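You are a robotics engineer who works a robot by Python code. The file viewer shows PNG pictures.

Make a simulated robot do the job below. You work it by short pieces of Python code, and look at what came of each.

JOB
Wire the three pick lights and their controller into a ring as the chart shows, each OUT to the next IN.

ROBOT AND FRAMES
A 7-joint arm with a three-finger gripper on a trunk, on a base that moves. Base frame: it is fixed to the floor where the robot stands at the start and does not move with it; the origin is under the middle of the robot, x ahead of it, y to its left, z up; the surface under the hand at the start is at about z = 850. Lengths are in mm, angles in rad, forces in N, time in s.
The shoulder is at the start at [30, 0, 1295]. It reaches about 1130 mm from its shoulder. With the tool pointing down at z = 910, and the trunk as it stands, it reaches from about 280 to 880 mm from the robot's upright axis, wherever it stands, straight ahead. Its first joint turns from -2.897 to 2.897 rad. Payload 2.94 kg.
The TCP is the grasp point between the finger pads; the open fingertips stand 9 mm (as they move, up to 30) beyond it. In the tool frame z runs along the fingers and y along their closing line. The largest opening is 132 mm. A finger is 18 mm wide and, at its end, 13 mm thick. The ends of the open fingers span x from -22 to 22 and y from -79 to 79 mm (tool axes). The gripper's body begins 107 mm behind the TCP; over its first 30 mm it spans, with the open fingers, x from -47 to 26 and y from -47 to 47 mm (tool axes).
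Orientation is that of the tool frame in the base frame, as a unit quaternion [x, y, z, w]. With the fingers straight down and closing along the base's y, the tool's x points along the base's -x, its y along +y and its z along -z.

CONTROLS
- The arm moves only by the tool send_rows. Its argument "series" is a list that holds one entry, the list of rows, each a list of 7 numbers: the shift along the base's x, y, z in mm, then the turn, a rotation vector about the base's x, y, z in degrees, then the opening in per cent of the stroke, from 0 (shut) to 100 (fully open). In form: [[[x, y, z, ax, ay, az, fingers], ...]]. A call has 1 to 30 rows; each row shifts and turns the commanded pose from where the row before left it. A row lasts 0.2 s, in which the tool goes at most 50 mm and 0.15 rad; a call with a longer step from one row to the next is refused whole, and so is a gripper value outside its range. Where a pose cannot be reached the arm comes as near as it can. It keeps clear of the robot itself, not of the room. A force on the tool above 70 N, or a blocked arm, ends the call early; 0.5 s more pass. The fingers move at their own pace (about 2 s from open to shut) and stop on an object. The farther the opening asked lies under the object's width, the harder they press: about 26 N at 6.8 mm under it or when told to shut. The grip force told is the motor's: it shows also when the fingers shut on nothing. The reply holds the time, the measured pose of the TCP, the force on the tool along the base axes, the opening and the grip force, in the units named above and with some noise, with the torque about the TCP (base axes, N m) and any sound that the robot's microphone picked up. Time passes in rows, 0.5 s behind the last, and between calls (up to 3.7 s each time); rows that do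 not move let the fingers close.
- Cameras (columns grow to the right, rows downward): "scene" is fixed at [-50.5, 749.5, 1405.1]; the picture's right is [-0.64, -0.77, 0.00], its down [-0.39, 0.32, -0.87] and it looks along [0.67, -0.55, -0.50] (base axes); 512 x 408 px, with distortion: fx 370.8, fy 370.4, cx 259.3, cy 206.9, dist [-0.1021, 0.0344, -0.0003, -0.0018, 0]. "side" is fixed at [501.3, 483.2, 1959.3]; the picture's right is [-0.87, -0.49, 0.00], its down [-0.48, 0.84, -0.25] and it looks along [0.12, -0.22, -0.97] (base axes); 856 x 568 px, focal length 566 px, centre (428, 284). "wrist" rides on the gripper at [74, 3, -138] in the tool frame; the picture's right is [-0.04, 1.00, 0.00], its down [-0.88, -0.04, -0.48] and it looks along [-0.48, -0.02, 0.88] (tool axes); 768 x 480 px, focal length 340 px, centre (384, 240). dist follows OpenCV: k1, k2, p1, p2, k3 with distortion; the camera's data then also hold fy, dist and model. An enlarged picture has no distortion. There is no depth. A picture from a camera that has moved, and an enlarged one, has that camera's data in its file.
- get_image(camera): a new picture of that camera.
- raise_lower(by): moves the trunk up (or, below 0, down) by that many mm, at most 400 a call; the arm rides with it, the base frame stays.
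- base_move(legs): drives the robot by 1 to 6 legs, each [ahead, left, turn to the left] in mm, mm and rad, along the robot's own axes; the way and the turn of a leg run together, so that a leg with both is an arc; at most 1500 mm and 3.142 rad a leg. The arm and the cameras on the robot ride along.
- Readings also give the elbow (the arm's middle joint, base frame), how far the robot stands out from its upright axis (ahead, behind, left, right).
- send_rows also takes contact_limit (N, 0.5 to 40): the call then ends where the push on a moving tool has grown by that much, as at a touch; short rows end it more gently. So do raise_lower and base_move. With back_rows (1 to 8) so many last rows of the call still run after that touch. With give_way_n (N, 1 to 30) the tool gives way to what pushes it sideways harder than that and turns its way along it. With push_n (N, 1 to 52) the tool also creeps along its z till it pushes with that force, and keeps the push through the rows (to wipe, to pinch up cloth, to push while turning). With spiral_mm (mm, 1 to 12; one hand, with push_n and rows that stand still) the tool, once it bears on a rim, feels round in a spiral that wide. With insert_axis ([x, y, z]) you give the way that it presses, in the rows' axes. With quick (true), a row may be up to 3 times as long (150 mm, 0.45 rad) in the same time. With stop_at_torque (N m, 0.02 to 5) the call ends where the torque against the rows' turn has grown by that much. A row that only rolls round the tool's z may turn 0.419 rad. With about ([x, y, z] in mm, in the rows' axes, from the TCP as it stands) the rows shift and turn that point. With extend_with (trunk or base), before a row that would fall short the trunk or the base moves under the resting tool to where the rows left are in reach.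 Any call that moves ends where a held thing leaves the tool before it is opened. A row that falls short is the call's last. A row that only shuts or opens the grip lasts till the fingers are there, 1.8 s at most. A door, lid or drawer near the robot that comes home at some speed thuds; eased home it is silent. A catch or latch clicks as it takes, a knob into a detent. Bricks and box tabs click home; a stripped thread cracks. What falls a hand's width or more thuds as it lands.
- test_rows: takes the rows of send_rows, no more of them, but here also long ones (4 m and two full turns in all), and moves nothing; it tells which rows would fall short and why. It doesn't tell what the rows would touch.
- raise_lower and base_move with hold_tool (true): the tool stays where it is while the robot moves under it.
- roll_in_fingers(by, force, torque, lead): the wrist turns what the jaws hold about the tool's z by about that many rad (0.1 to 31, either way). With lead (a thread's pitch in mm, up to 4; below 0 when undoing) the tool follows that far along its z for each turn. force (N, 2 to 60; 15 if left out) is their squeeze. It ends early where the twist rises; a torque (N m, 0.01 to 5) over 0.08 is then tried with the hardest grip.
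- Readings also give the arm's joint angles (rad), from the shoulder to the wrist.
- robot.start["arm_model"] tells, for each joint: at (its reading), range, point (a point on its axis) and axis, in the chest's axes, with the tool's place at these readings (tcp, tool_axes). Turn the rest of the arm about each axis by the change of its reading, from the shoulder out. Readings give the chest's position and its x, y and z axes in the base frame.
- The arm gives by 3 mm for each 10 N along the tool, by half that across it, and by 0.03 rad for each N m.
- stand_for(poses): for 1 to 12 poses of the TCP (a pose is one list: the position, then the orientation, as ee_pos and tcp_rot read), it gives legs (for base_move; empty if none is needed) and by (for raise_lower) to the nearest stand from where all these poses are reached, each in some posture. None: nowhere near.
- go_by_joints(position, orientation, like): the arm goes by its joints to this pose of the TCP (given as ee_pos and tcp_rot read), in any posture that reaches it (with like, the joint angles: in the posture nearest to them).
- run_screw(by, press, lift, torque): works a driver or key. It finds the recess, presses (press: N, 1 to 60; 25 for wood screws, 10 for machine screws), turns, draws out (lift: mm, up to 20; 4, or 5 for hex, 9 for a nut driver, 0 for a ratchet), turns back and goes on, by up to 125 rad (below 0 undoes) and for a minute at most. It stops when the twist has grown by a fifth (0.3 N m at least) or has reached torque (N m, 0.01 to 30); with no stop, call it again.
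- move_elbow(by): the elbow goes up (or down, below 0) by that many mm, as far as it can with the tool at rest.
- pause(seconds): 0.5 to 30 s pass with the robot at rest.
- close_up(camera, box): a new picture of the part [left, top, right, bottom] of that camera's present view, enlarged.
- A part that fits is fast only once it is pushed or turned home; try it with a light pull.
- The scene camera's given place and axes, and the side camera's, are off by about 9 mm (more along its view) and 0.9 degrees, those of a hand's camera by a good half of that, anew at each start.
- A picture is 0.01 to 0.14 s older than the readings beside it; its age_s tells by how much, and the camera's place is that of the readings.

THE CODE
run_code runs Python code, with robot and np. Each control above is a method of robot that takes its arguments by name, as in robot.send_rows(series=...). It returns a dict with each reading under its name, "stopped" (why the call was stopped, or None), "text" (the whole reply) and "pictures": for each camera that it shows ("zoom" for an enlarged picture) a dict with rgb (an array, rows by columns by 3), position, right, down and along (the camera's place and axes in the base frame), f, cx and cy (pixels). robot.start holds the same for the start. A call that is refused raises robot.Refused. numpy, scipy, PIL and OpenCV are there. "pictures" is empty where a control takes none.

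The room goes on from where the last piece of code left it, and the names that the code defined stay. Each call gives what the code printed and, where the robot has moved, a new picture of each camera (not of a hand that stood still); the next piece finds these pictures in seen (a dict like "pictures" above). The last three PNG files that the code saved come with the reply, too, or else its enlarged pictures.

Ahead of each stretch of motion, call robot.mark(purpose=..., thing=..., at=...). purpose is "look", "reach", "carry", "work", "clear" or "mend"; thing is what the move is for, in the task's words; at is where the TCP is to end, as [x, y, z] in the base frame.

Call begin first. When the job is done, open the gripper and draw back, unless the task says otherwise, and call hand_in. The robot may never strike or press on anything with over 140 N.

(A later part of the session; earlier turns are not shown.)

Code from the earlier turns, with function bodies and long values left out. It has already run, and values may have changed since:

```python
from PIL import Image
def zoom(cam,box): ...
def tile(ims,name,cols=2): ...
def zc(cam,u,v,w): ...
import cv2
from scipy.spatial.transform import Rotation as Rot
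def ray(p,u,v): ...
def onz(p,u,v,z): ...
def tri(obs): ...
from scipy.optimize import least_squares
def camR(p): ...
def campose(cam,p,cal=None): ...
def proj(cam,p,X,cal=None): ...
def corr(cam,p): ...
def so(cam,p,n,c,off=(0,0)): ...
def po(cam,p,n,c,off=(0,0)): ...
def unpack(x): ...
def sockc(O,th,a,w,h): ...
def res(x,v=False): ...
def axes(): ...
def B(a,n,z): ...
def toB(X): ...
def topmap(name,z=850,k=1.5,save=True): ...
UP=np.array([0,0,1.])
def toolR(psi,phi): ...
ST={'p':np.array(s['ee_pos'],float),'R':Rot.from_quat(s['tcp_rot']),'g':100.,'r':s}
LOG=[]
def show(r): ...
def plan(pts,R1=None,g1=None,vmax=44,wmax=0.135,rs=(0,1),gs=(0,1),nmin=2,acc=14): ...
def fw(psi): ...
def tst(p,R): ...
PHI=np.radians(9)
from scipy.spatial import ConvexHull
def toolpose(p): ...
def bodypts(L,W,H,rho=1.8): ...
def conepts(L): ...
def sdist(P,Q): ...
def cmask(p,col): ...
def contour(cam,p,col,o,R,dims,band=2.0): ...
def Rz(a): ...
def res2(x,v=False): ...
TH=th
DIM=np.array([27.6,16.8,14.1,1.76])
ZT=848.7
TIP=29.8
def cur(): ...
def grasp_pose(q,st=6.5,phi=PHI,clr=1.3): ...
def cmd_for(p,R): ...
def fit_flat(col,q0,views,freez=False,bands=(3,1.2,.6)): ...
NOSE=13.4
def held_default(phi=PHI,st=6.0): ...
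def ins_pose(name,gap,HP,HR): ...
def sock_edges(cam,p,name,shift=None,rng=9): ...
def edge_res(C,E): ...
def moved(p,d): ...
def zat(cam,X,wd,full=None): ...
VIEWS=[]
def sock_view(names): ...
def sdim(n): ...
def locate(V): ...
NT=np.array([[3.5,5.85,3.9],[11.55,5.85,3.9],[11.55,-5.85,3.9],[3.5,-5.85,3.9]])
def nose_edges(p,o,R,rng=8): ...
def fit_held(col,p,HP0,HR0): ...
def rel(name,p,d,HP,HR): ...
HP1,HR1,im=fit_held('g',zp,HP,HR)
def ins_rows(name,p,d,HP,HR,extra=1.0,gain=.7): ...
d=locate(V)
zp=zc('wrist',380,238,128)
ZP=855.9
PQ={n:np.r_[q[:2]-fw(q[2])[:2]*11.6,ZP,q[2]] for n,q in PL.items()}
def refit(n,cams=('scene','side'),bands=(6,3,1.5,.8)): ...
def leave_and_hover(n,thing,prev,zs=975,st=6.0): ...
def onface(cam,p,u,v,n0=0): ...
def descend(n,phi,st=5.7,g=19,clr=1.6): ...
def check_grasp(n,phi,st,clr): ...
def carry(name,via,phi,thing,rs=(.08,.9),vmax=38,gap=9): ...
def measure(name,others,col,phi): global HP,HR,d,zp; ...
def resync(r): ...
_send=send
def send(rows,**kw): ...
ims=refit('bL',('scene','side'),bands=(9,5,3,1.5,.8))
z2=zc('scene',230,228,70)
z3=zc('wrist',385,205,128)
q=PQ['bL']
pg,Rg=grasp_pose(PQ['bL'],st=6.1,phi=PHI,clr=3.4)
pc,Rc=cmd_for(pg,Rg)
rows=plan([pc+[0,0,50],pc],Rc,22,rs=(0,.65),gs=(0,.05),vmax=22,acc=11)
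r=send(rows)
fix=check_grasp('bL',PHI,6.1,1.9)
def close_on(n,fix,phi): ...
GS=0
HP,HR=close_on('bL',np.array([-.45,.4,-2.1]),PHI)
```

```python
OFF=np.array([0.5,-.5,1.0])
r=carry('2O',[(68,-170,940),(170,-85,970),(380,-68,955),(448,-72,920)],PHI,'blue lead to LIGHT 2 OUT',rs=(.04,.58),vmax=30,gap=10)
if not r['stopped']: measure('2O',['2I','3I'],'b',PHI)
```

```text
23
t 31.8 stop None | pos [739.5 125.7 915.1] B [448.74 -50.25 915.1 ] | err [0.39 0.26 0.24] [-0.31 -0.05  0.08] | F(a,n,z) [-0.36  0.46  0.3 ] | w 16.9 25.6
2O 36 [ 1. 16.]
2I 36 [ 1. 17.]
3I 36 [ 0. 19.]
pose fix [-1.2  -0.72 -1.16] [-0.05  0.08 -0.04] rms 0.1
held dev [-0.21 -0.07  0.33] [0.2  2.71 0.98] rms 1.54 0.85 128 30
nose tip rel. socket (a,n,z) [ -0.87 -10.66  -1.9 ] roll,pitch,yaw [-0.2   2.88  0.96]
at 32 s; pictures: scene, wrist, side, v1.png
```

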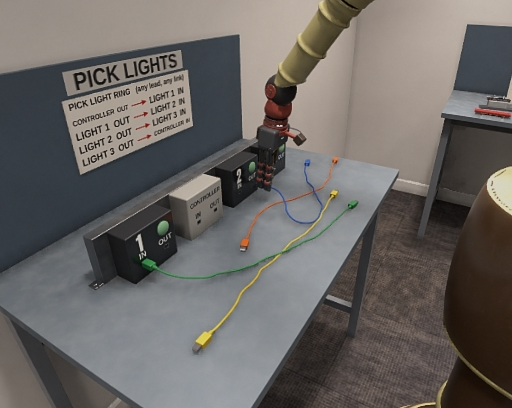

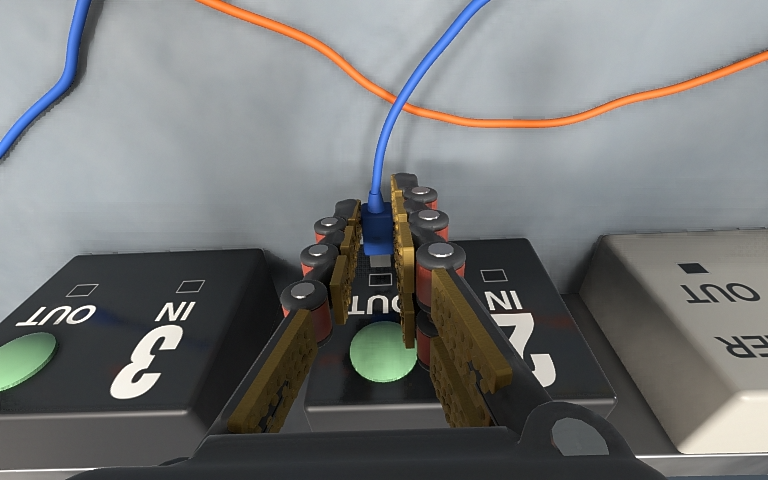

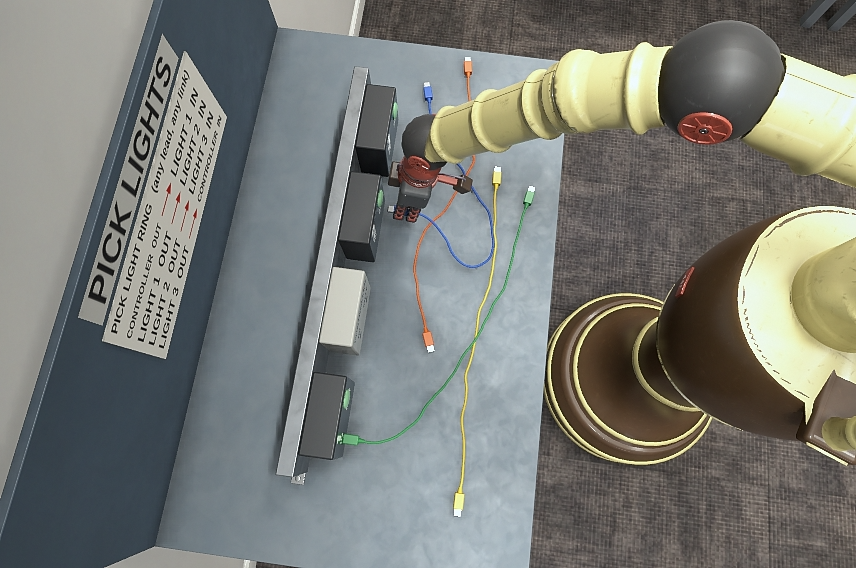

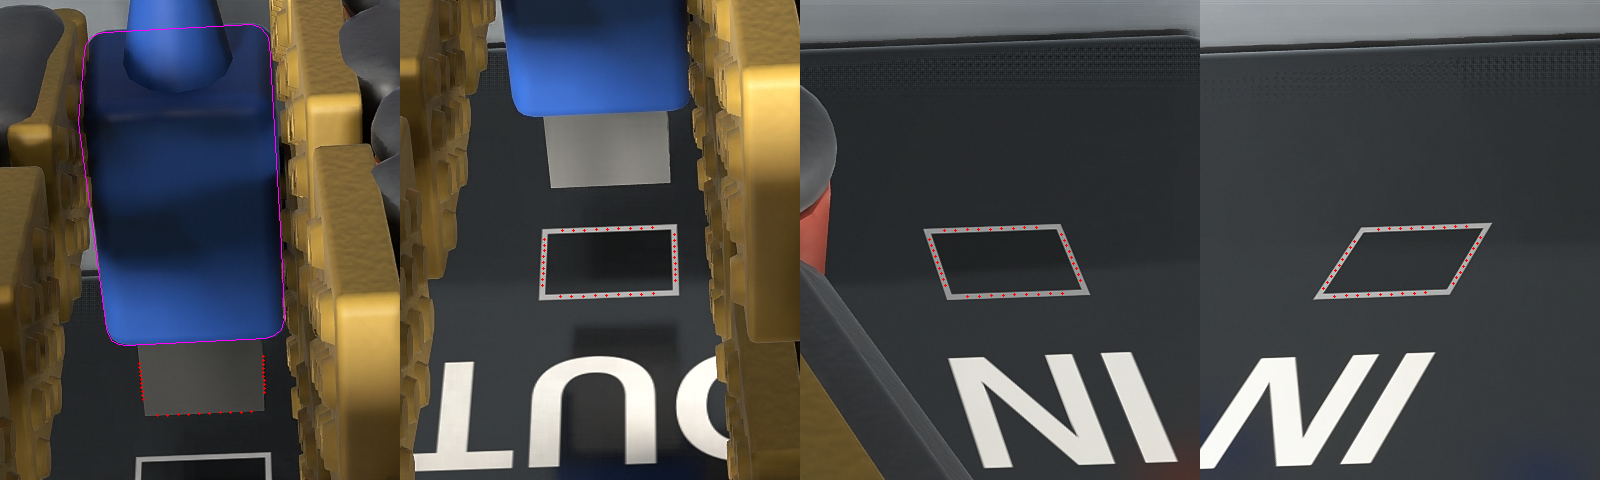

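```python
def fit_held(col,p,HP0,HR0):
    ot,Rt=toolpose(p);sg=np.array([1.5,.5,.7,.015,.08,.03]);x=np.zeros(6)
    pose=lambda x:(ot+Rt@(HP0+HR0@x[:3]),Rt@HR0@Rot.from_rotvec(x[3:]).as_matrix())
    for it,band in enumerate((2.5,1,.5,.4)):
        o,R=pose(x);Q=contour('wrist',p,col,o,R,DIM,band)
        ax=proj('wrist',p,[o-R[:,0]*DIM[0]-R[:,2]*7,o+R[:,2]*7]);t=(Q-ax[0])@(ax[1]-ax[0])/np.sum((ax[1]-ax[0])**2)
        Q=Q[(t<.12)|(t>.72)][::3];E=nose_edges(p,o,R) if it else []
        def f(x):
            o,R=pose(x);return np.r_[sdist(proj('wrist',p,o+bodypts(*DIM)@R.T),Q)/3,np.array(edge_res(proj('wrist',p,o+NT@R.T),E))/1.2,x/sg]
        so_=least_squares(f,x,loss='soft_l1',x_scale=sg);x=so_.x
    print('held dev',x[:3],np.degrees(x[3:]),'rms',round(3*np.std(so_.fun[:len(Q)]),2),round(1.2*np.std(so_.fun[len(Q):-6]),2),len(Q),len(E))
    o,R=pose(x);im=p['rgb'].copy();P=proj('wrist',p,o+bodypts(*DIM)@R.T)
    cv2.polylines(im,[np.round(P[ConvexHull(P).vertices]).astype(np.int32)],True,(255,0,255),1)
    for i,u in E:cv2.circle(im,tuple(np.round(u).astype(int)),1,(255,0,0),-1)
    print('top rear edge at',proj('wrist',p,o+R@[-DIM[0]+.9,0,DIM[2]/2-.25]))
    return HP0+HR0@x[:3],HR0@Rot.from_rotvec(x[3:]).as_matrix(),im
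HP,HR,im=fit_held('b',zp,HP,toolR(0,PHI).as_matrix().T);rel('2O',zp,d,HP,HR);print(HR.T@(HP-[-.15,.2,TIP]))
ot,Rt=toolpose(zp);print('green ref top rear',proj('wrist',zp,ot+Rt@(HP1+HR1@[-DIM[0]+.9,0,DIM[2]/2-.25])))
```

```text
held dev [ 1.75  0.07 -0.2 ] [ 1.31 -9.95  1.78] rms 1.27 0.68 127 19
top rear edge at [[354.63  86.71]]
nose tip rel. socket (a,n,z) [-1.12 -9.09  0.86] roll,pitch,yaw [ 0.92 -9.78  1.79]
[23.77 -0.72 -1.97]
green ref top rear [[359.6  114.04]]
at 32 s; pictures: none, as the robot has not moved
```

```python
def fit_held(col,p,HP0,HR0):
    ot,Rt=toolpose(p);sg=np.array([1.5,.5,.7,.015,.02,.03]);x=np.zeros(6)
    pose=lambda x:(ot+Rt@(HP0+HR0@x[:3]),Rt@HR0@Rot.from_rotvec(x[3:]).as_matrix())
    for it,band in enumerate((2.5,1,.5)):
        o,R=pose(x);Q=contour('wrist',p,col,o,R,DIM,band)
        ax=proj('wrist',p,[o-R[:,0]*DIM[0]-R[:,2]*7,o+R[:,2]*7]);t=(Q-ax[0])@(ax[1]-ax[0])/np.sum((ax[1]-ax[0])**2)
        Q=Q[(t<.12)|(t>.72)][::3];E=nose_edges(p,o,R) if it else []
        def f(x):
            o,R=pose(x);return np.r_[sdist(proj('wrist',p,o+bodypts(*DIM)@R.T),Q)/3,np.array(edge_res(proj('wrist',p,o+NT@R.T),E))/1.2,x/sg]
        so_=least_squares(f,x,loss='soft_l1',x_scale=sg);x=so_.x
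    print('held dev',x[:3],np.degrees(x[3:]),'rms',round(3*np.std(so_.fun[:len(Q)]),2),round(1.2*np.std(so_.fun[len(Q):-6]),2),len(Q),len(E))
    o,R=pose(x);im=p['rgb'].copy();P=proj('wrist',p,o+bodypts(*DIM)@R.T)
    cv2.polylines(im,[np.round(P[ConvexHull(P).vertices]).astype(np.int32)],True,(255,0,255),1)
    for i,u in E:cv2.circle(im,tuple(np.round(u).astype(int)),1,(255,0,0),-1)
    return HP0+HR0@x[:3],HR0@Rot.from_rotvec(x[3:]).as_matrix(),im
Rt0=toolR(0,PHI).as_matrix()
HP,HR,im=fit_held('b',zp,np.array([-.15,.2,TIP])+Rt0.T@[22.21,0.01,2.03],Rt0.T)
def insert(name,thing,gain=.75):
    e,ang,ot,Rt=rel(name,zp,d,HP,HR);A,N=axes();assert np.abs(np.degrees(ang)).max()<4.5 and abs(e[0])<4 and abs(e[2])<4
    rv=-Rz(TH)@ang*gain;lev=Rt@(HP+HR[:,0]*NOSE);fix=-A*(e[0]+.15)-UP*(e[2]+.35)-np.cross(rv,lev);gap=-e[1];first=max(gap-3,0)
    robot.mark(purpose='work',thing=thing,at=(ot+fix+N*(gap+13.7)).tolist())
    rows=[[*map(float,fix+N*first*.5),*map(float,np.degrees(rv)),0],[*map(float,N*first*.5),0,0,0,0]]+[[*map(float,N*(gap-first+6)/3),0,0,0,0]]*3
    r=send(rows,contact_limit=7)
    if r['stopped'] or np.array(r['wrist_force'])@N<-7: return r
    return send([[*map(float,N*2.9),0,0,0,0]]*5,contact_limit=24)
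def seat(name,others):
    global d,zp
    V,ims=sock_view(others);d=locate(V);zp=zc('wrist',380,238,128);rel(name,zp,d,HP,HR);Image.fromarray(zp['rgb']).save('v1.png')
r=insert('2O','blue lead into LIGHT 2 OUT');seat('2O',['2I','3I'])
tile([zp['rgb'],zat('side',B(449,-10,930),142)['rgb']],'v1.png')
```

```text
held dev [-0.2  -0.07  0.33] [0.2  2.71 0.98] rms 1.54 0.85 128 30
nose tip rel. socket (a,n,z) [ -0.87 -10.66  -1.9 ] roll,pitch,yaw [-0.2   2.88  0.96]
t 33.1 stop None | pos [753.2 131.5 914.1] B [448.37 -35.38 914.1 ] | err [-0.54  0.6  -0.79] [-0.03  0.16  0.05] | F(a,n,z) [ 0.49 -2.02 -1.1 ] | w 16.9 25.6
t 34.4 stop None | pos [763.2 134.1 915.3] B [449.62 -25.12 915.3 ] | err [-4.03 -2.12  0.41] [-0.24  0.71  0.03] | F(a,n,z) [  1.89 -13.75   1.1 ] | w 16.9 25.8
heard: snap
2I 36 [-9. -1.]
3I 36 [-8.  2.]
pose fix [-0.33  0.44  0.13] [-0.04  0.01  0.01] rms 0.13
nose tip rel. socket (a,n,z) [-0.15 14.03 -0.76] roll,pitch,yaw [0.3  1.25 0.14]
at 35 s; pictures: scene, wrist, side, v1.png
```

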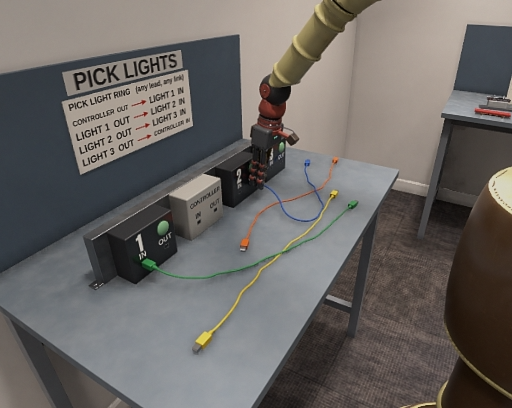

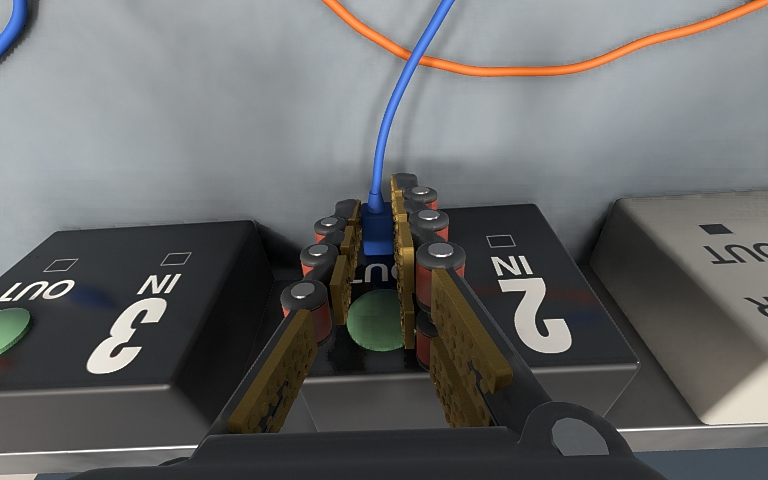

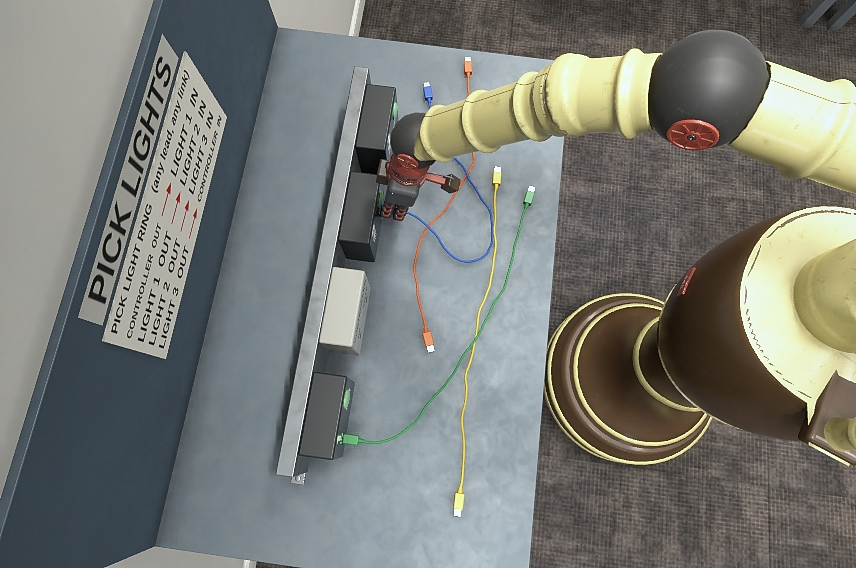

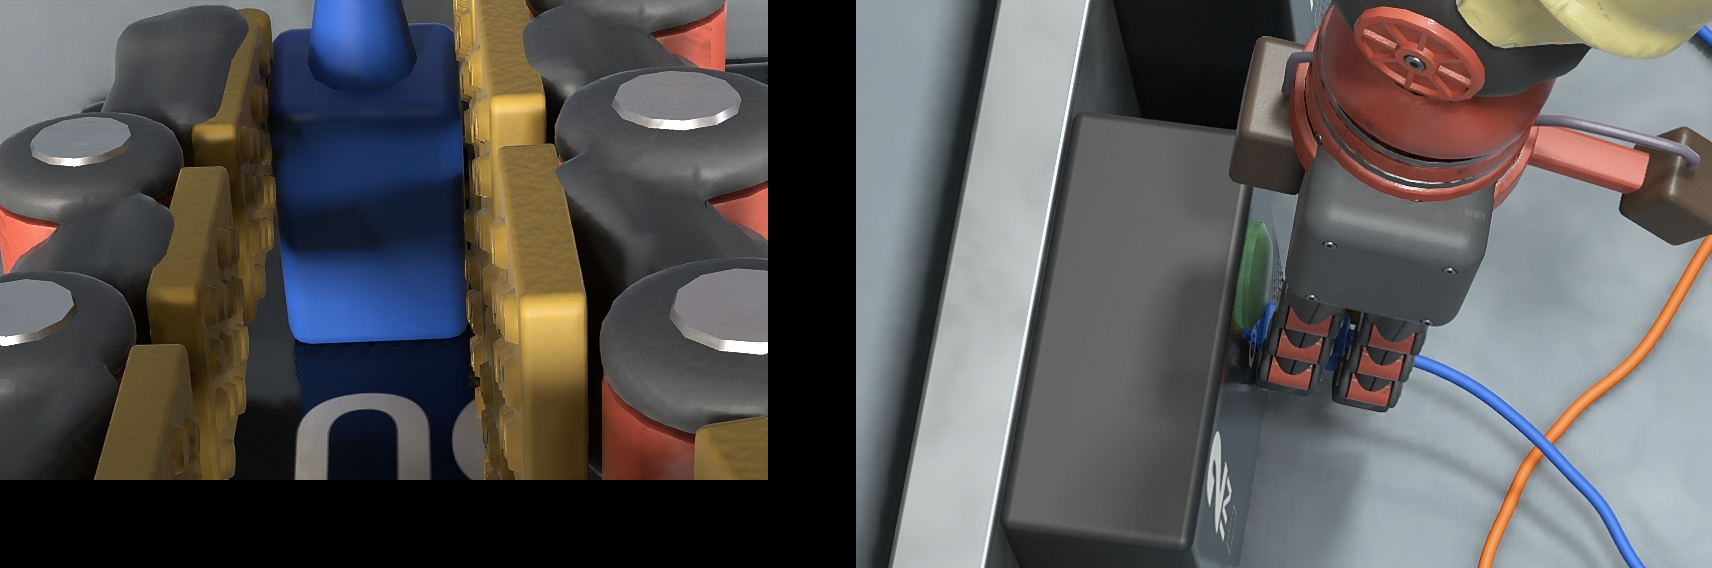

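```python
def pull():
    A,N=axes();F=np.array(ST['r']['wrist_force']);b=-(F@N)*.42+2.1
    return send([[*map(float,-N*b/2+UP*.2),0,0,0,0]]*2+[[0,0,0,0,0,0,0]])
r=pull();seat('2O',['2I','3I'])
print(PQ['oL']);ims=refit('oL',('side','scene'),bands=(4,2,1))
M=topmap('map.png',k=1.2)
```

```text
t 35.2 stop None | pos [762.9 134.1 914.9] B [449.51 -25.4  914.9 ] | err [ 3.    0.77 -0.39] [-0.09 -0.09 -0.08] | F(a,n,z) [-0.24  3.21 -4.9 ] | w 16.9 25.7
2I 36 [-7. 12.]
3I 36 [-5. 17.]
pose fix [-1.26 -0.06 -0.58] [-0.    0.07 -0.07] rms 0.14
nose tip rel. socket (a,n,z) [-0.16 14.05 -0.64] roll,pitch,yaw [0.2  0.54 0.08]
[569.42 334.4  855.9    2.31]
fit [569.95 334.27 855.9 ] 133.4279449832129 B [ 192.51 -131.46  855.9 ] rms 0.83 [227, 153]
at 35 s; pictures: scene, wrist, side, v1.png, map.png
```

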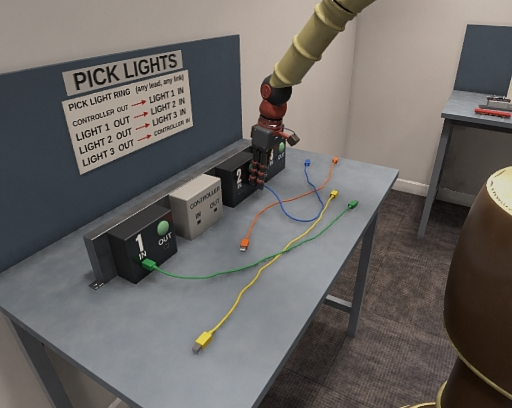

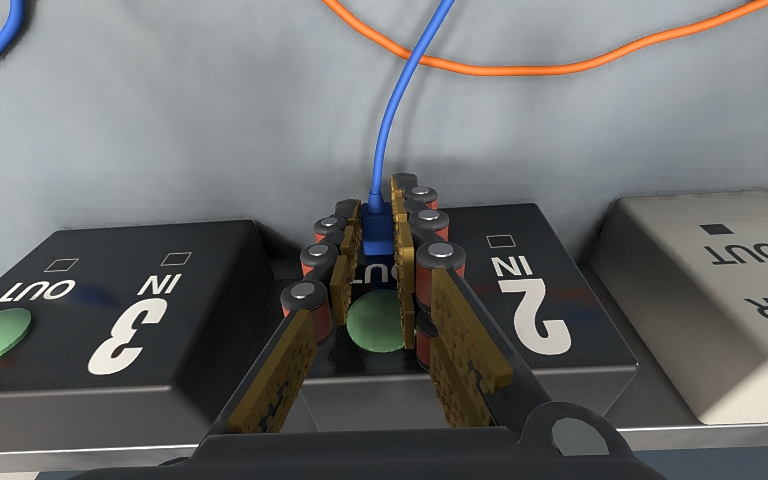

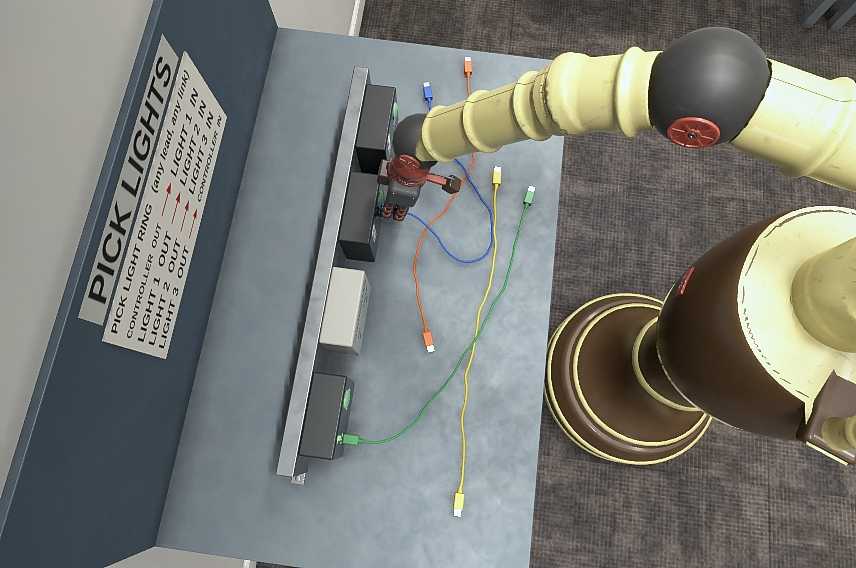

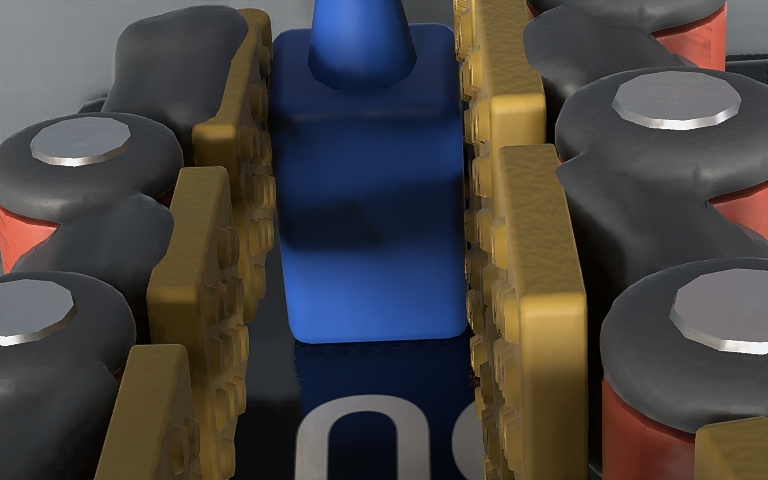

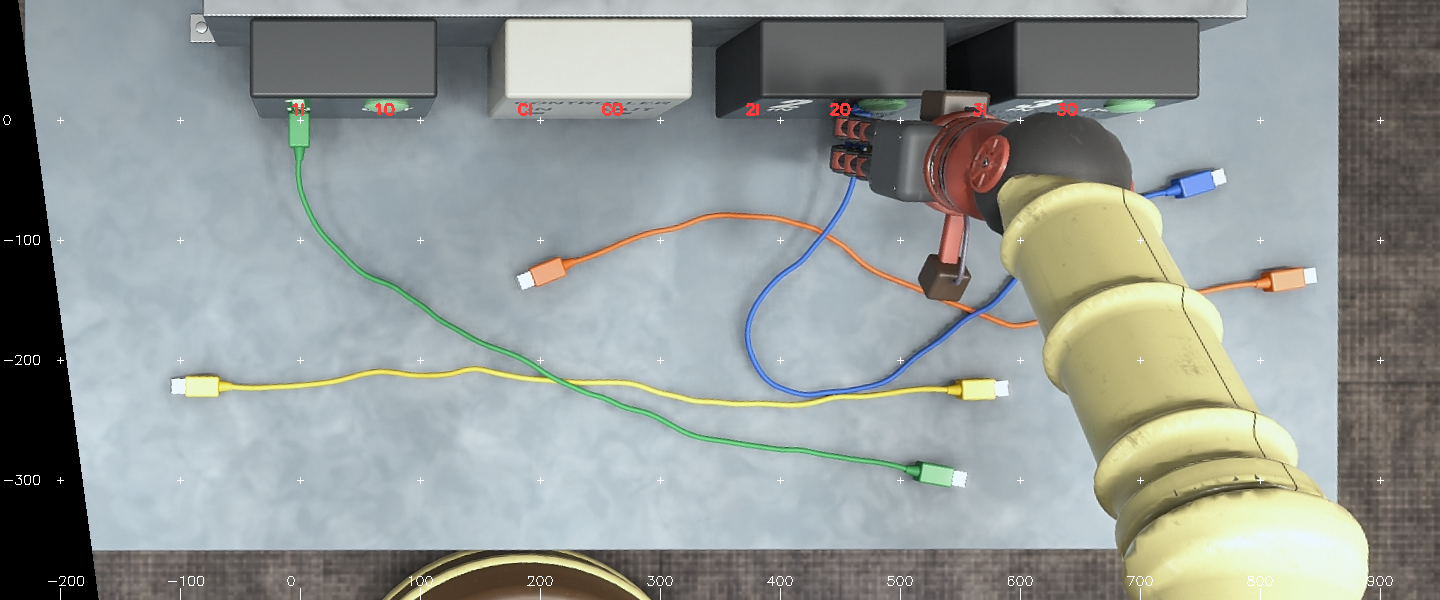

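```python
def leave_and_reach(n,thing,prev,phi,zs=985,st=5.6,g=26,via=None):
    pg,Rg=grasp_pose(PQ[n],st=st,phi=phi,clr=4.2);hv=pg-OFF;A,N=axes()
    robot.mark(purpose='clear',thing=prev,at=ST['p'].tolist())
    send([[0,0,0,0,0,0,g]])
    robot.mark(purpose='reach',thing=thing,at=pg.tolist())
    p1=ST['p']-N*22;p1[2]=zs;p2=hv.copy();p2[2]=zs-25
    rows=plan([p1]+(via or [])+[p2,hv+UP*22,hv],Rg,g,rs=(.1,.86));print(len(rows));r=send(rows)
    return check_grasp(n,phi,st,1.6)
P5=np.radians(5);OFF=np.array([0.3,-.3,.8])
fix=leave_and_reach('oL','left plug of the orange lead','blue lead in LIGHT 2 OUT',P5);print(fix)
```

```text
t 36.7 stop None | pos [760.4 133.  915.3] B [449.61 -28.13 915.3 ] | err [ 0.5  -0.33  0.01] [-0.09 -0.09 -0.08] | F(a,n,z) [-0.78  0.2  -0.2 ] | w 33.9 0.1
20
t 41.1 stop None | pos [586.7 317.  885.1] B [ 214.72 -122.21  885.1 ] | err [-0.11  0.26  1.41] [-0.02  0.    0.12] | F(a,n,z) [-0.24 -0.87 -0.5 ] | w 33.9 0.0
fit [569.24 333.99 855.9 ] 133.2541114251689 B [ 192.51 -132.22  855.9 ] rms 0.85 [815]
fit [568.79 334.53 854.89] 133.23813454821104 B [ 191.84 -132.44  854.89] rms 0.67 [816]
tip in plug [array([-21.22,  -0.51,  -1.47]), array([-21.93,  -0.48,  -0.45])] want [-22.     0.    -3.68] yaw err 0.15647317300272295
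[-0.07 -0.65 -2.72]
at 41 s; pictures: scene, wrist, side, v1.png
```

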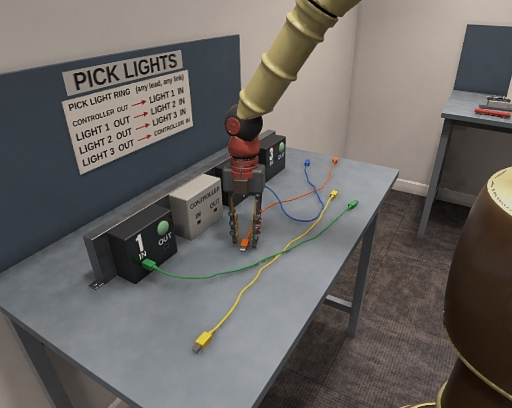

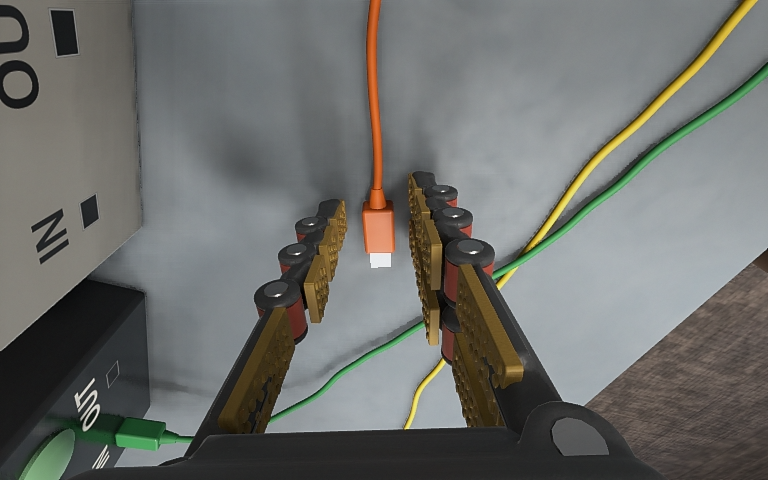

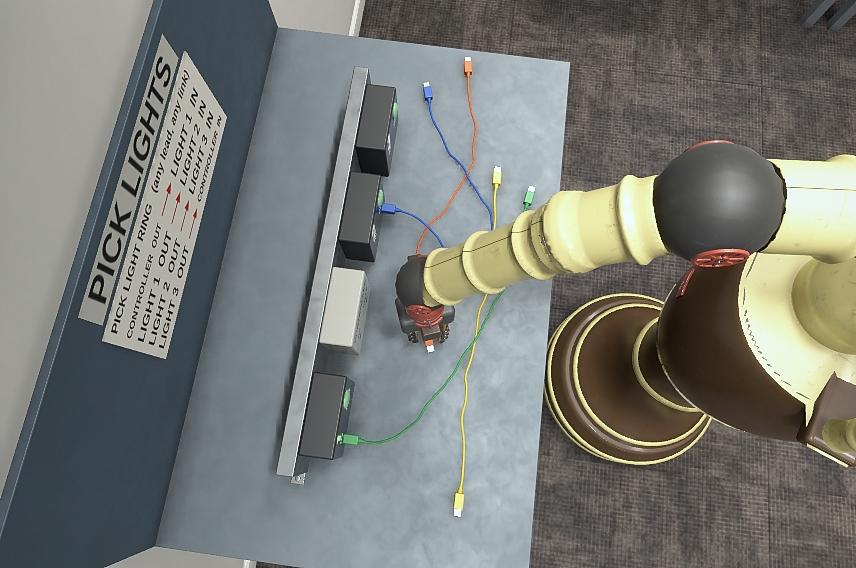

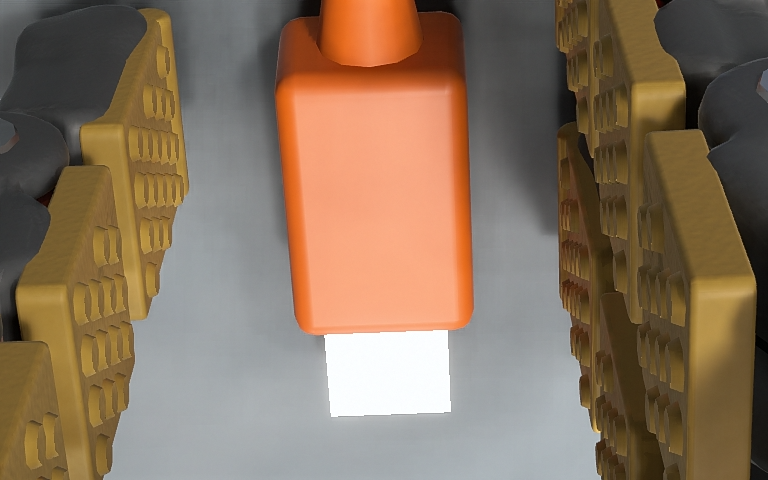

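```python
def gripok(phi):
    f=toolR(0,phi).as_matrix()@(HP-[-.15,.2,TIP]);return 21.3<f[0]<23.3 and 15.5<ST['r']['gripper_width']<18
HP,HR=close_on('oL',fix-fw(PQ['oL'][3])*.1,P5)
if gripok(P5):
    r=carry('CI',[(215,-121,918),(192,-95,918)],P5,'orange lead to CONTROLLER IN',rs=(.1,.9),vmax=30,gap=10)
    if not r['stopped']: measure('CI',['CO','1O'],'o',P5)
```

```text
t 42.6 stop None | pos [586.7 316.4 882.6] B [ 215.28 -122.43  882.6 ] | err [-0.11  0.38  1.63] [-0.08  0.15  0.12] | F(a,n,z) [ 0.5  -0.63  2.4 ] | w 17.5 25.7
held dev [-1.87  0.02  1.89] [-1.28  9.91 -1.47] rms 2.41 0.37 128 20
plug front from tip [19.83  0.02  5.57]
at 43 s; pictures: scene, wrist, side, v1.png
```

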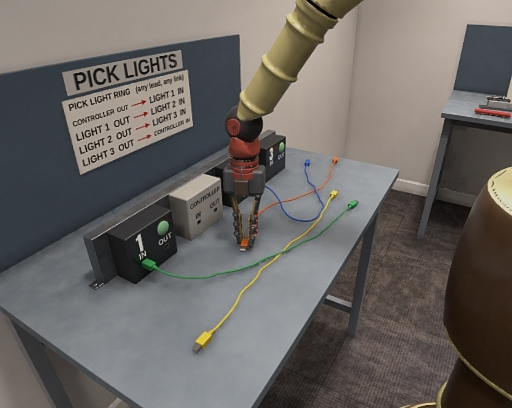

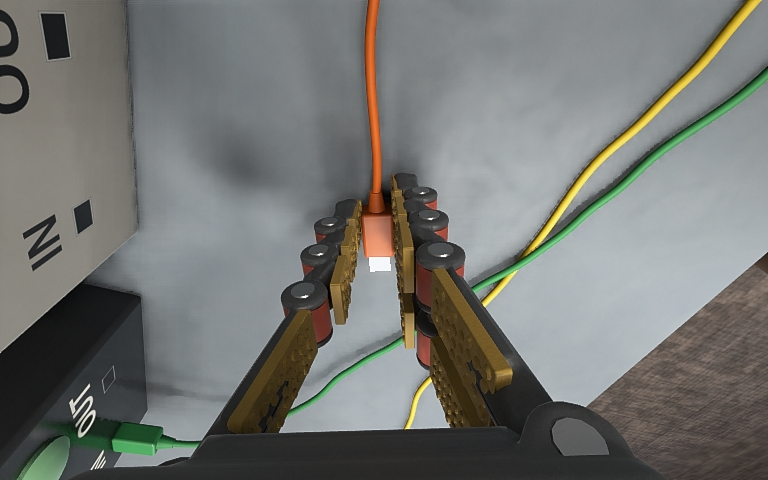

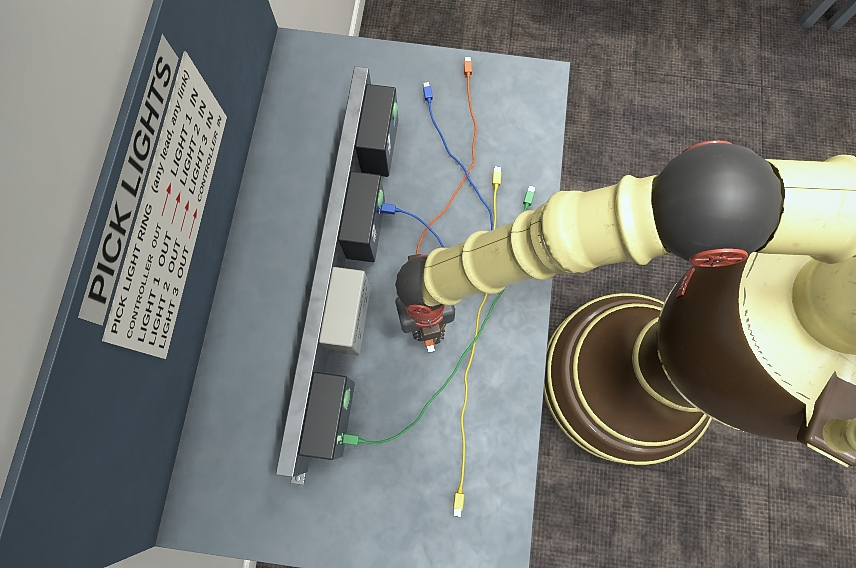

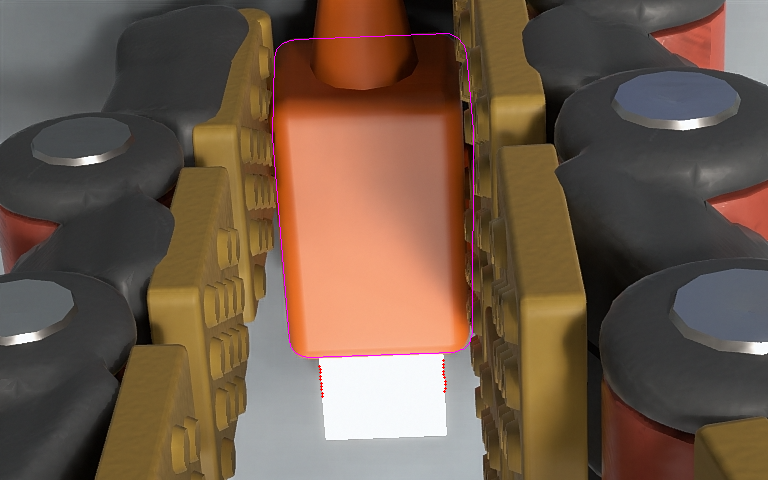

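```python
def fit_held(col,p,HP0,HR0):
    ot,Rt=toolpose(p);sg=np.array([1.5,.4,.5,.01,.015,.015]);x=np.zeros(6)
    pose=lambda x:(ot+Rt@(HP0+HR0@x[:3]),Rt@HR0@Rot.from_rotvec(x[3:]).as_matrix())
    rho=lambda e:np.sign(e)*np.sqrt(2*(np.sqrt(1+e*e)-1))
    for it,band in enumerate((2.5,1,.5)):
        o,R=pose(x);Q=contour('wrist',p,col,o,R,DIM,band)
        ax=proj('wrist',p,[o-R[:,0]*DIM[0]-R[:,2]*7,o+R[:,2]*7]);u=ax[1]-ax[0];t=(Q-ax[0])@u/(u@u);lat=np.abs((Q-ax[0])@[-u[1],u[0]])/np.linalg.norm(u)
        Q=Q[((t<.1)|(t>.9))&(lat<(66 if it==0 else 78))][::2];E=nose_edges(p,o,R) if it else []
        def f(x):
            o,R=pose(x);return np.r_[rho(sdist(proj('wrist',p,o+bodypts(*DIM)@R.T),Q))/3,rho(np.array(edge_res(proj('wrist',p,o+NT@R.T),E)))/1.5,x/sg]
        so_=least_squares(f,x,x_scale=sg);x=so_.x
    print('held dev',x[:3],np.degrees(x[3:]),'rms',round(3*np.std(so_.fun[:len(Q)]),2),round(1.5*np.std(so_.fun[len(Q):-6]),2),len(Q),len(E))
    o,R=pose(x);im=p['rgb'].copy();P=proj('wrist',p,o+bodypts(*DIM)@R.T)
    cv2.polylines(im,[np.round(P[ConvexHull(P).vertices]).astype(np.int32)],True,(255,0,255),1)
    for i,u in E:cv2.circle(im,tuple(np.round(u).astype(int)),1,(255,0,0),-1)
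    return HP0+HR0@x[:3],HR0@Rot.from_rotvec(x[3:]).as_matrix(),im
def hp0(phi): return np.array([-.15,.2,TIP])+toolR(0,phi).as_matrix().T@np.array([22.1,0,ZP-(ZT+22*np.sin(phi)+1.4)])
def measure(name,others,col,phi):
    global HP,HR,d,zp
    V,ims=sock_view([name]+others);d=locate(V);VIEWS.append(V)
    zp=zc('wrist',380,238,128);HP,HR,im=fit_held(col,zp,hp0(phi),toolR(0,phi).as_matrix().T);rel(name,zp,d,HP,HR)
    tile([i[:,184:584] for i in [im]+ims],'v1.png',4)
zp=zc('wrist',380,238,128);HP,HR,im=fit_held('o',zp,hp0(P5),toolR(0,P5).as_matrix().T);print(toolR(0,P5).as_matrix()@(HP-[-.15,.2,TIP]))
if gripok(P5):
    r=carry('CI',[(215,-121,918),(192,-95,918)],P5,'orange lead to CONTROLLER IN',rs=(.1,.9),vmax=30,gap=10)
    if not r['stopped']: measure('CI',['CO','1O'],'o',P5)
```

```text
held dev [ 0.19 -0.08 -0.27] [-0.01  0.66 -0.34] rms 0.77 0.37 89 30
[22.29 -0.08  3.61]
18
t 46.8 stop None | pos [645.9 367.6 913.5] B [189.37 -48.58 913.5 ] | err [-0.03  0.16 -0.24] [-0.02 -0.02  0.29] | F(a,n,z) [-0.69  0.7   0.4 ] | w 17.5 25.8
CI 36 [-7. 18.]
CO 36 [-9. 19.]
1O 36 [-7. 17.]
pose fix [-1.41  0.33 -1.38] [-0.07  0.05 -0.03] rms 0.57
held dev [ 0.49 -0.16 -0.37] [ 0.08  1.22 -0.4 ] rms 0.43 0.25 89 19
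nose tip rel. socket (a,n,z) [  0.58 -10.58  -1.25] roll,pitch,yaw [-0.12  1.25 -0.24]
at 47 s; pictures: scene, wrist, side, v1.png
```

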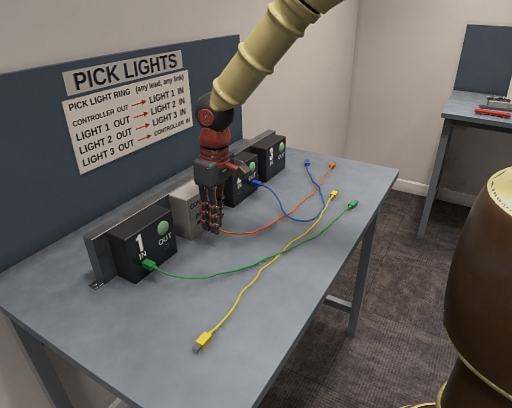

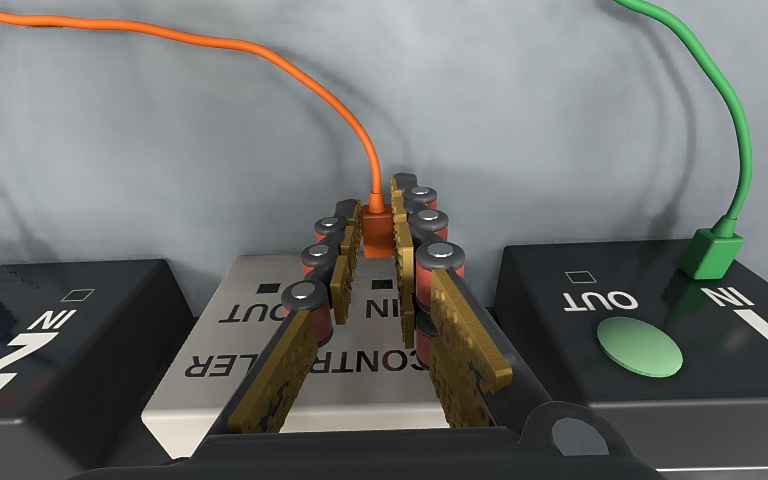

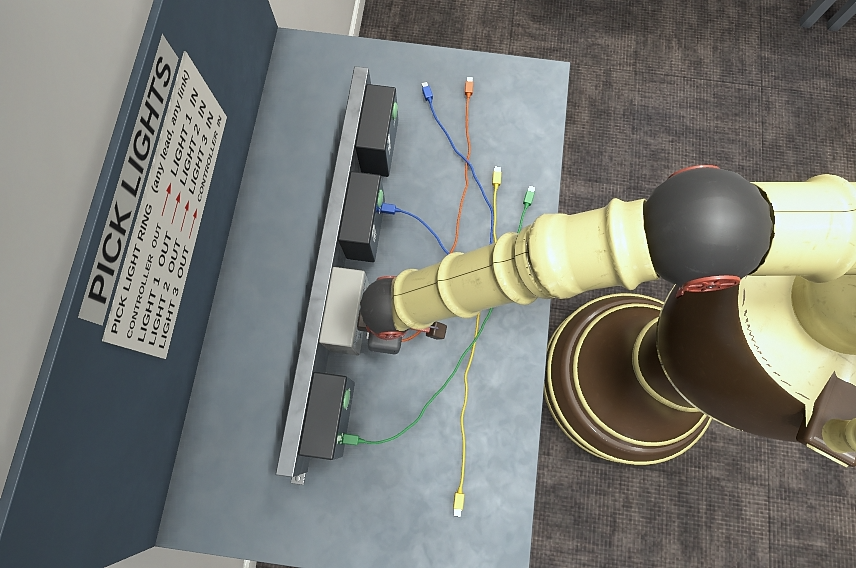

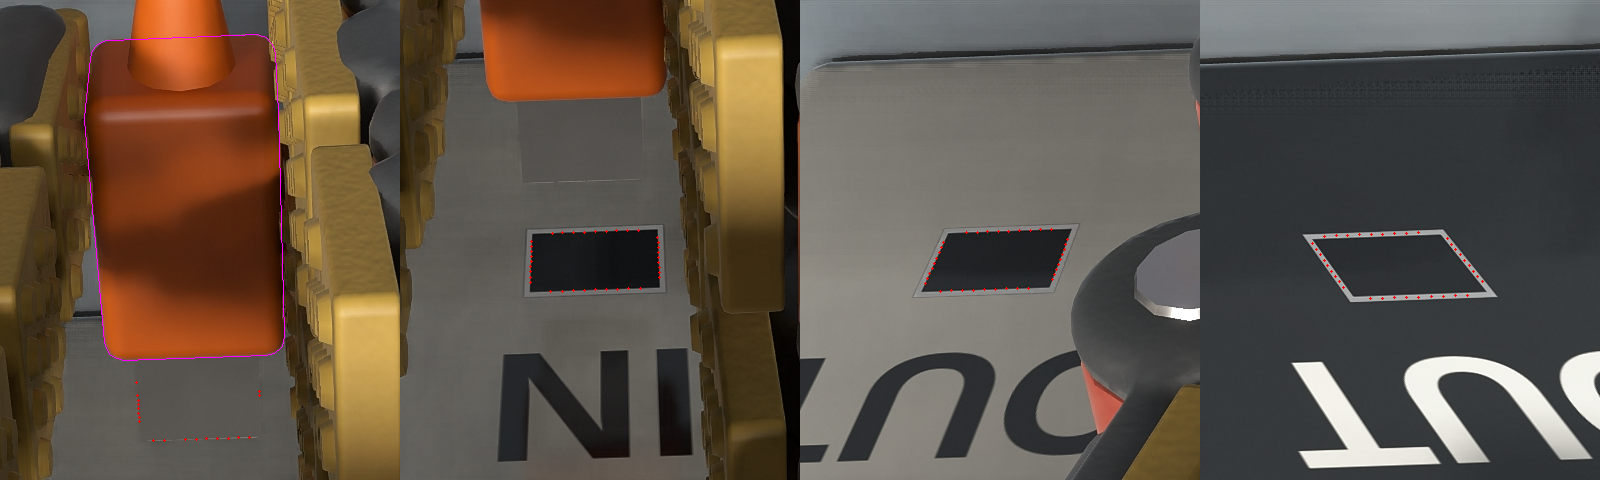

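```python
def pull():
    A,N=axes();F=np.array(ST['r']['wrist_force']);b=-(F@N)*.43+2.4
    return send([[*map(float,-N*b/2),0,0,0,0]]*2+[[0,0,0,0,0,0,0]])
def plug_in(name,others,thing,gain=.45):
    r=insert(name,thing,gain);seat(name,others)
    if 'snap' in r['text']: r=pull();seat(name,others)
    return r
r=plug_in('CI',['CO','1O'],'orange lead into CONTROLLER IN')
M=topmap('map.png',k=1.2)
```

```text
nose tip rel. socket (a,n,z) [  0.58 -10.58  -1.25] roll,pitch,yaw [-0.12  1.25 -0.24]
t 48.2 stop None | pos [659.6 373.1 915.1] B [189.28 -33.82 915.1 ] | err [-1.29 -0.92  0.84] [-0.15  0.51 -0.29] | F(a,n,z) [ 0.2  -3.84  0.2 ] | w 17.5 25.7
t 49.5 stop None | pos [667.4 376.1 915.2] B [189.35 -25.46 915.2 ] | err [-6.97 -3.24  0.94] [-0.31  0.59  0.29] | F(a,n,z) [ -0.19 -17.66   7.2 ] | w 17.5 26.0
heard: snap
CO 36 [-8.  6.]
1O 35 [-22.   7.]
pose fix [-1.65  0.55  0.74] [0.08 0.04 0.11] rms 0.38
nose tip rel. socket (a,n,z) [-0.05 13.12  0.28] roll,pitch,yaw [ 0.03  1.39 -0.1 ]
t 50.3 stop None | pos [666.9 376.  914.7] B [189.26 -25.96 914.7 ] | err [1.82 0.33 0.44] [-0.02 -0.29  0.18] | F(a,n,z) [1.64 3.33 0.6 ] | w 17.5 26.2
CO 36 [-11.   6.]
1O 35 [-17.   3.]
pose fix [-0.75  0.71 -0.21] [0.09 0.07 0.05] rms 0.4
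nose tip rel. socket (a,n,z) [-0.09 12.99  0.46] roll,pitch,yaw [-0.01  0.39 -0.17]
at 50 s; pictures: scene, wrist, side, v1.png, map.png
```

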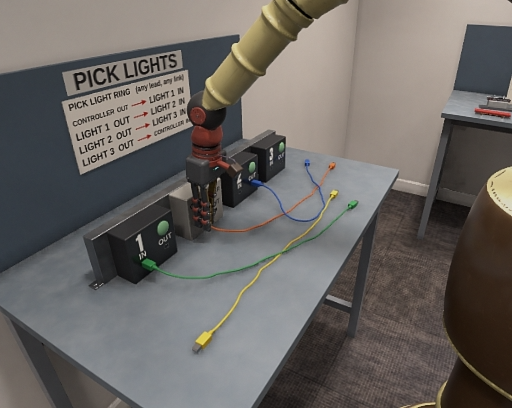

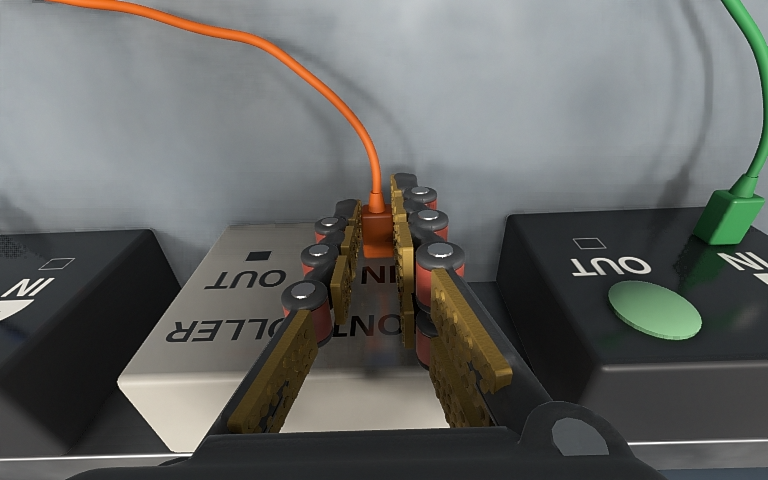

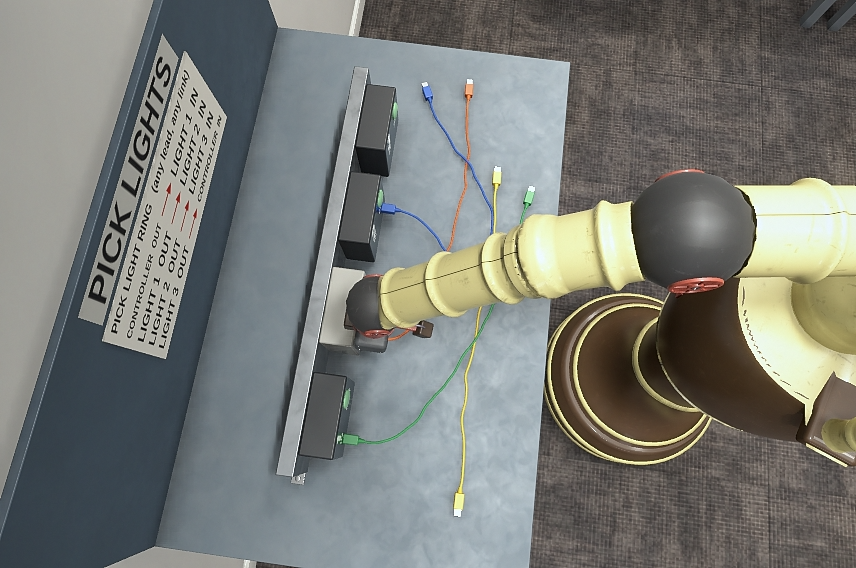

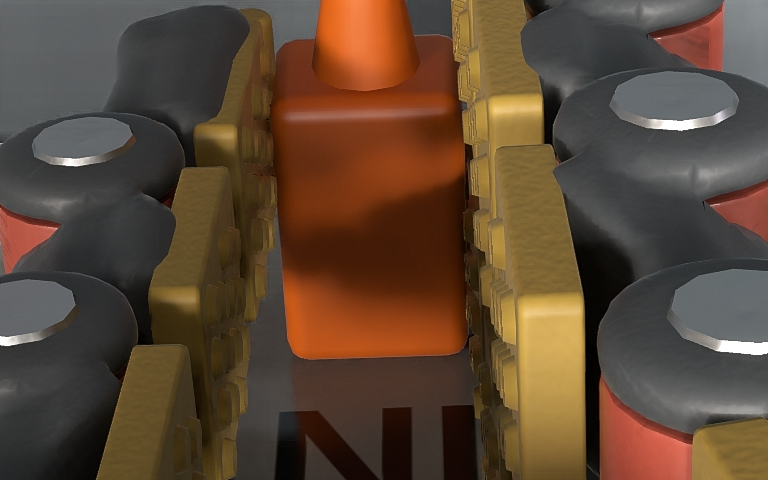

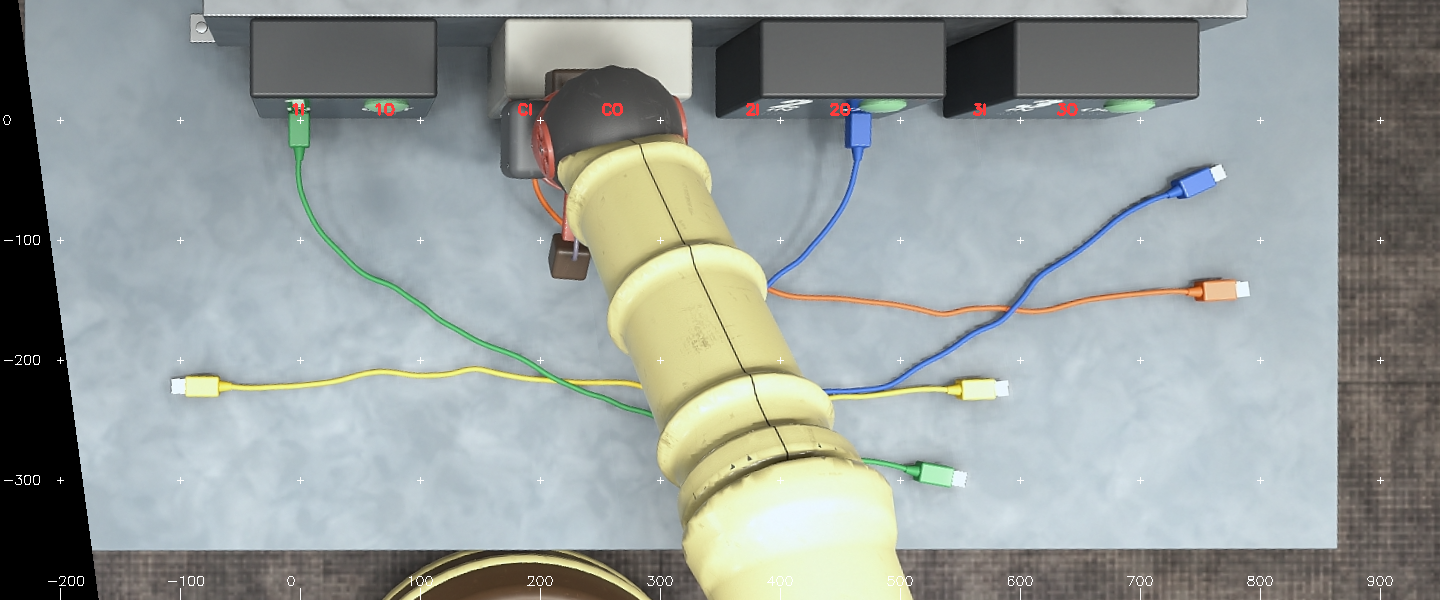

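```python
def guess(n,a_,n_,deg): PQ[n]=np.r_[B(a_,n_,ZP),TH+np.radians(deg)]
guess('gR',541,-298,-98);ims=refit('gR',('side','scene'),bands=(4,2,1))
fix=leave_and_reach('gR','free plug of the green lead','orange lead in CONTROLLER IN',P5,st=5.5);print(fix)
```

```text
fit [542.96 -47.81 855.9 ] -78.74410385883655 B [ 538.05 -296.75  855.9 ] rms 0.89 [217, 99]
t 51.4 stop None | pos [665.4 375.6 914.2] B [189.08 -27.5  914.2 ] | err [ 0.32 -0.07 -0.06] [0.15 0.1  0.08] | F(a,n,z) [ 0.11 -0.26 -0.6 ] | w 33.9 0.1
19
t 56.1 stop None | pos [538.  -20.  883.5] B [ 510.36 -291.15  883.5 ] | err [ 0.39  3.18 -0.19] [ 0.13 -0.15 -0.13] | F(a,n,z) [-0.47  0.72  0.9 ] | w 33.9 0.0
fit [544.45 -50.59 855.9 ] -78.55533416528633 B [ 541.18 -296.38  855.9 ] rms 0.66 [805]
fit [544.48 -50.85 855.53] -78.53548962015826 B [ 541.43 -296.44  855.53] rms 0.64 [805]
tip in plug [array([-26.31,   0.14,  -1.18]), array([-26.57,   0.17,  -0.81])] want [-22.1    0.    -3.68] yaw err -0.4531757701923787
[ 0.71 -4.29 -2.69]
at 56 s; pictures: scene, wrist, side, v1.png
```

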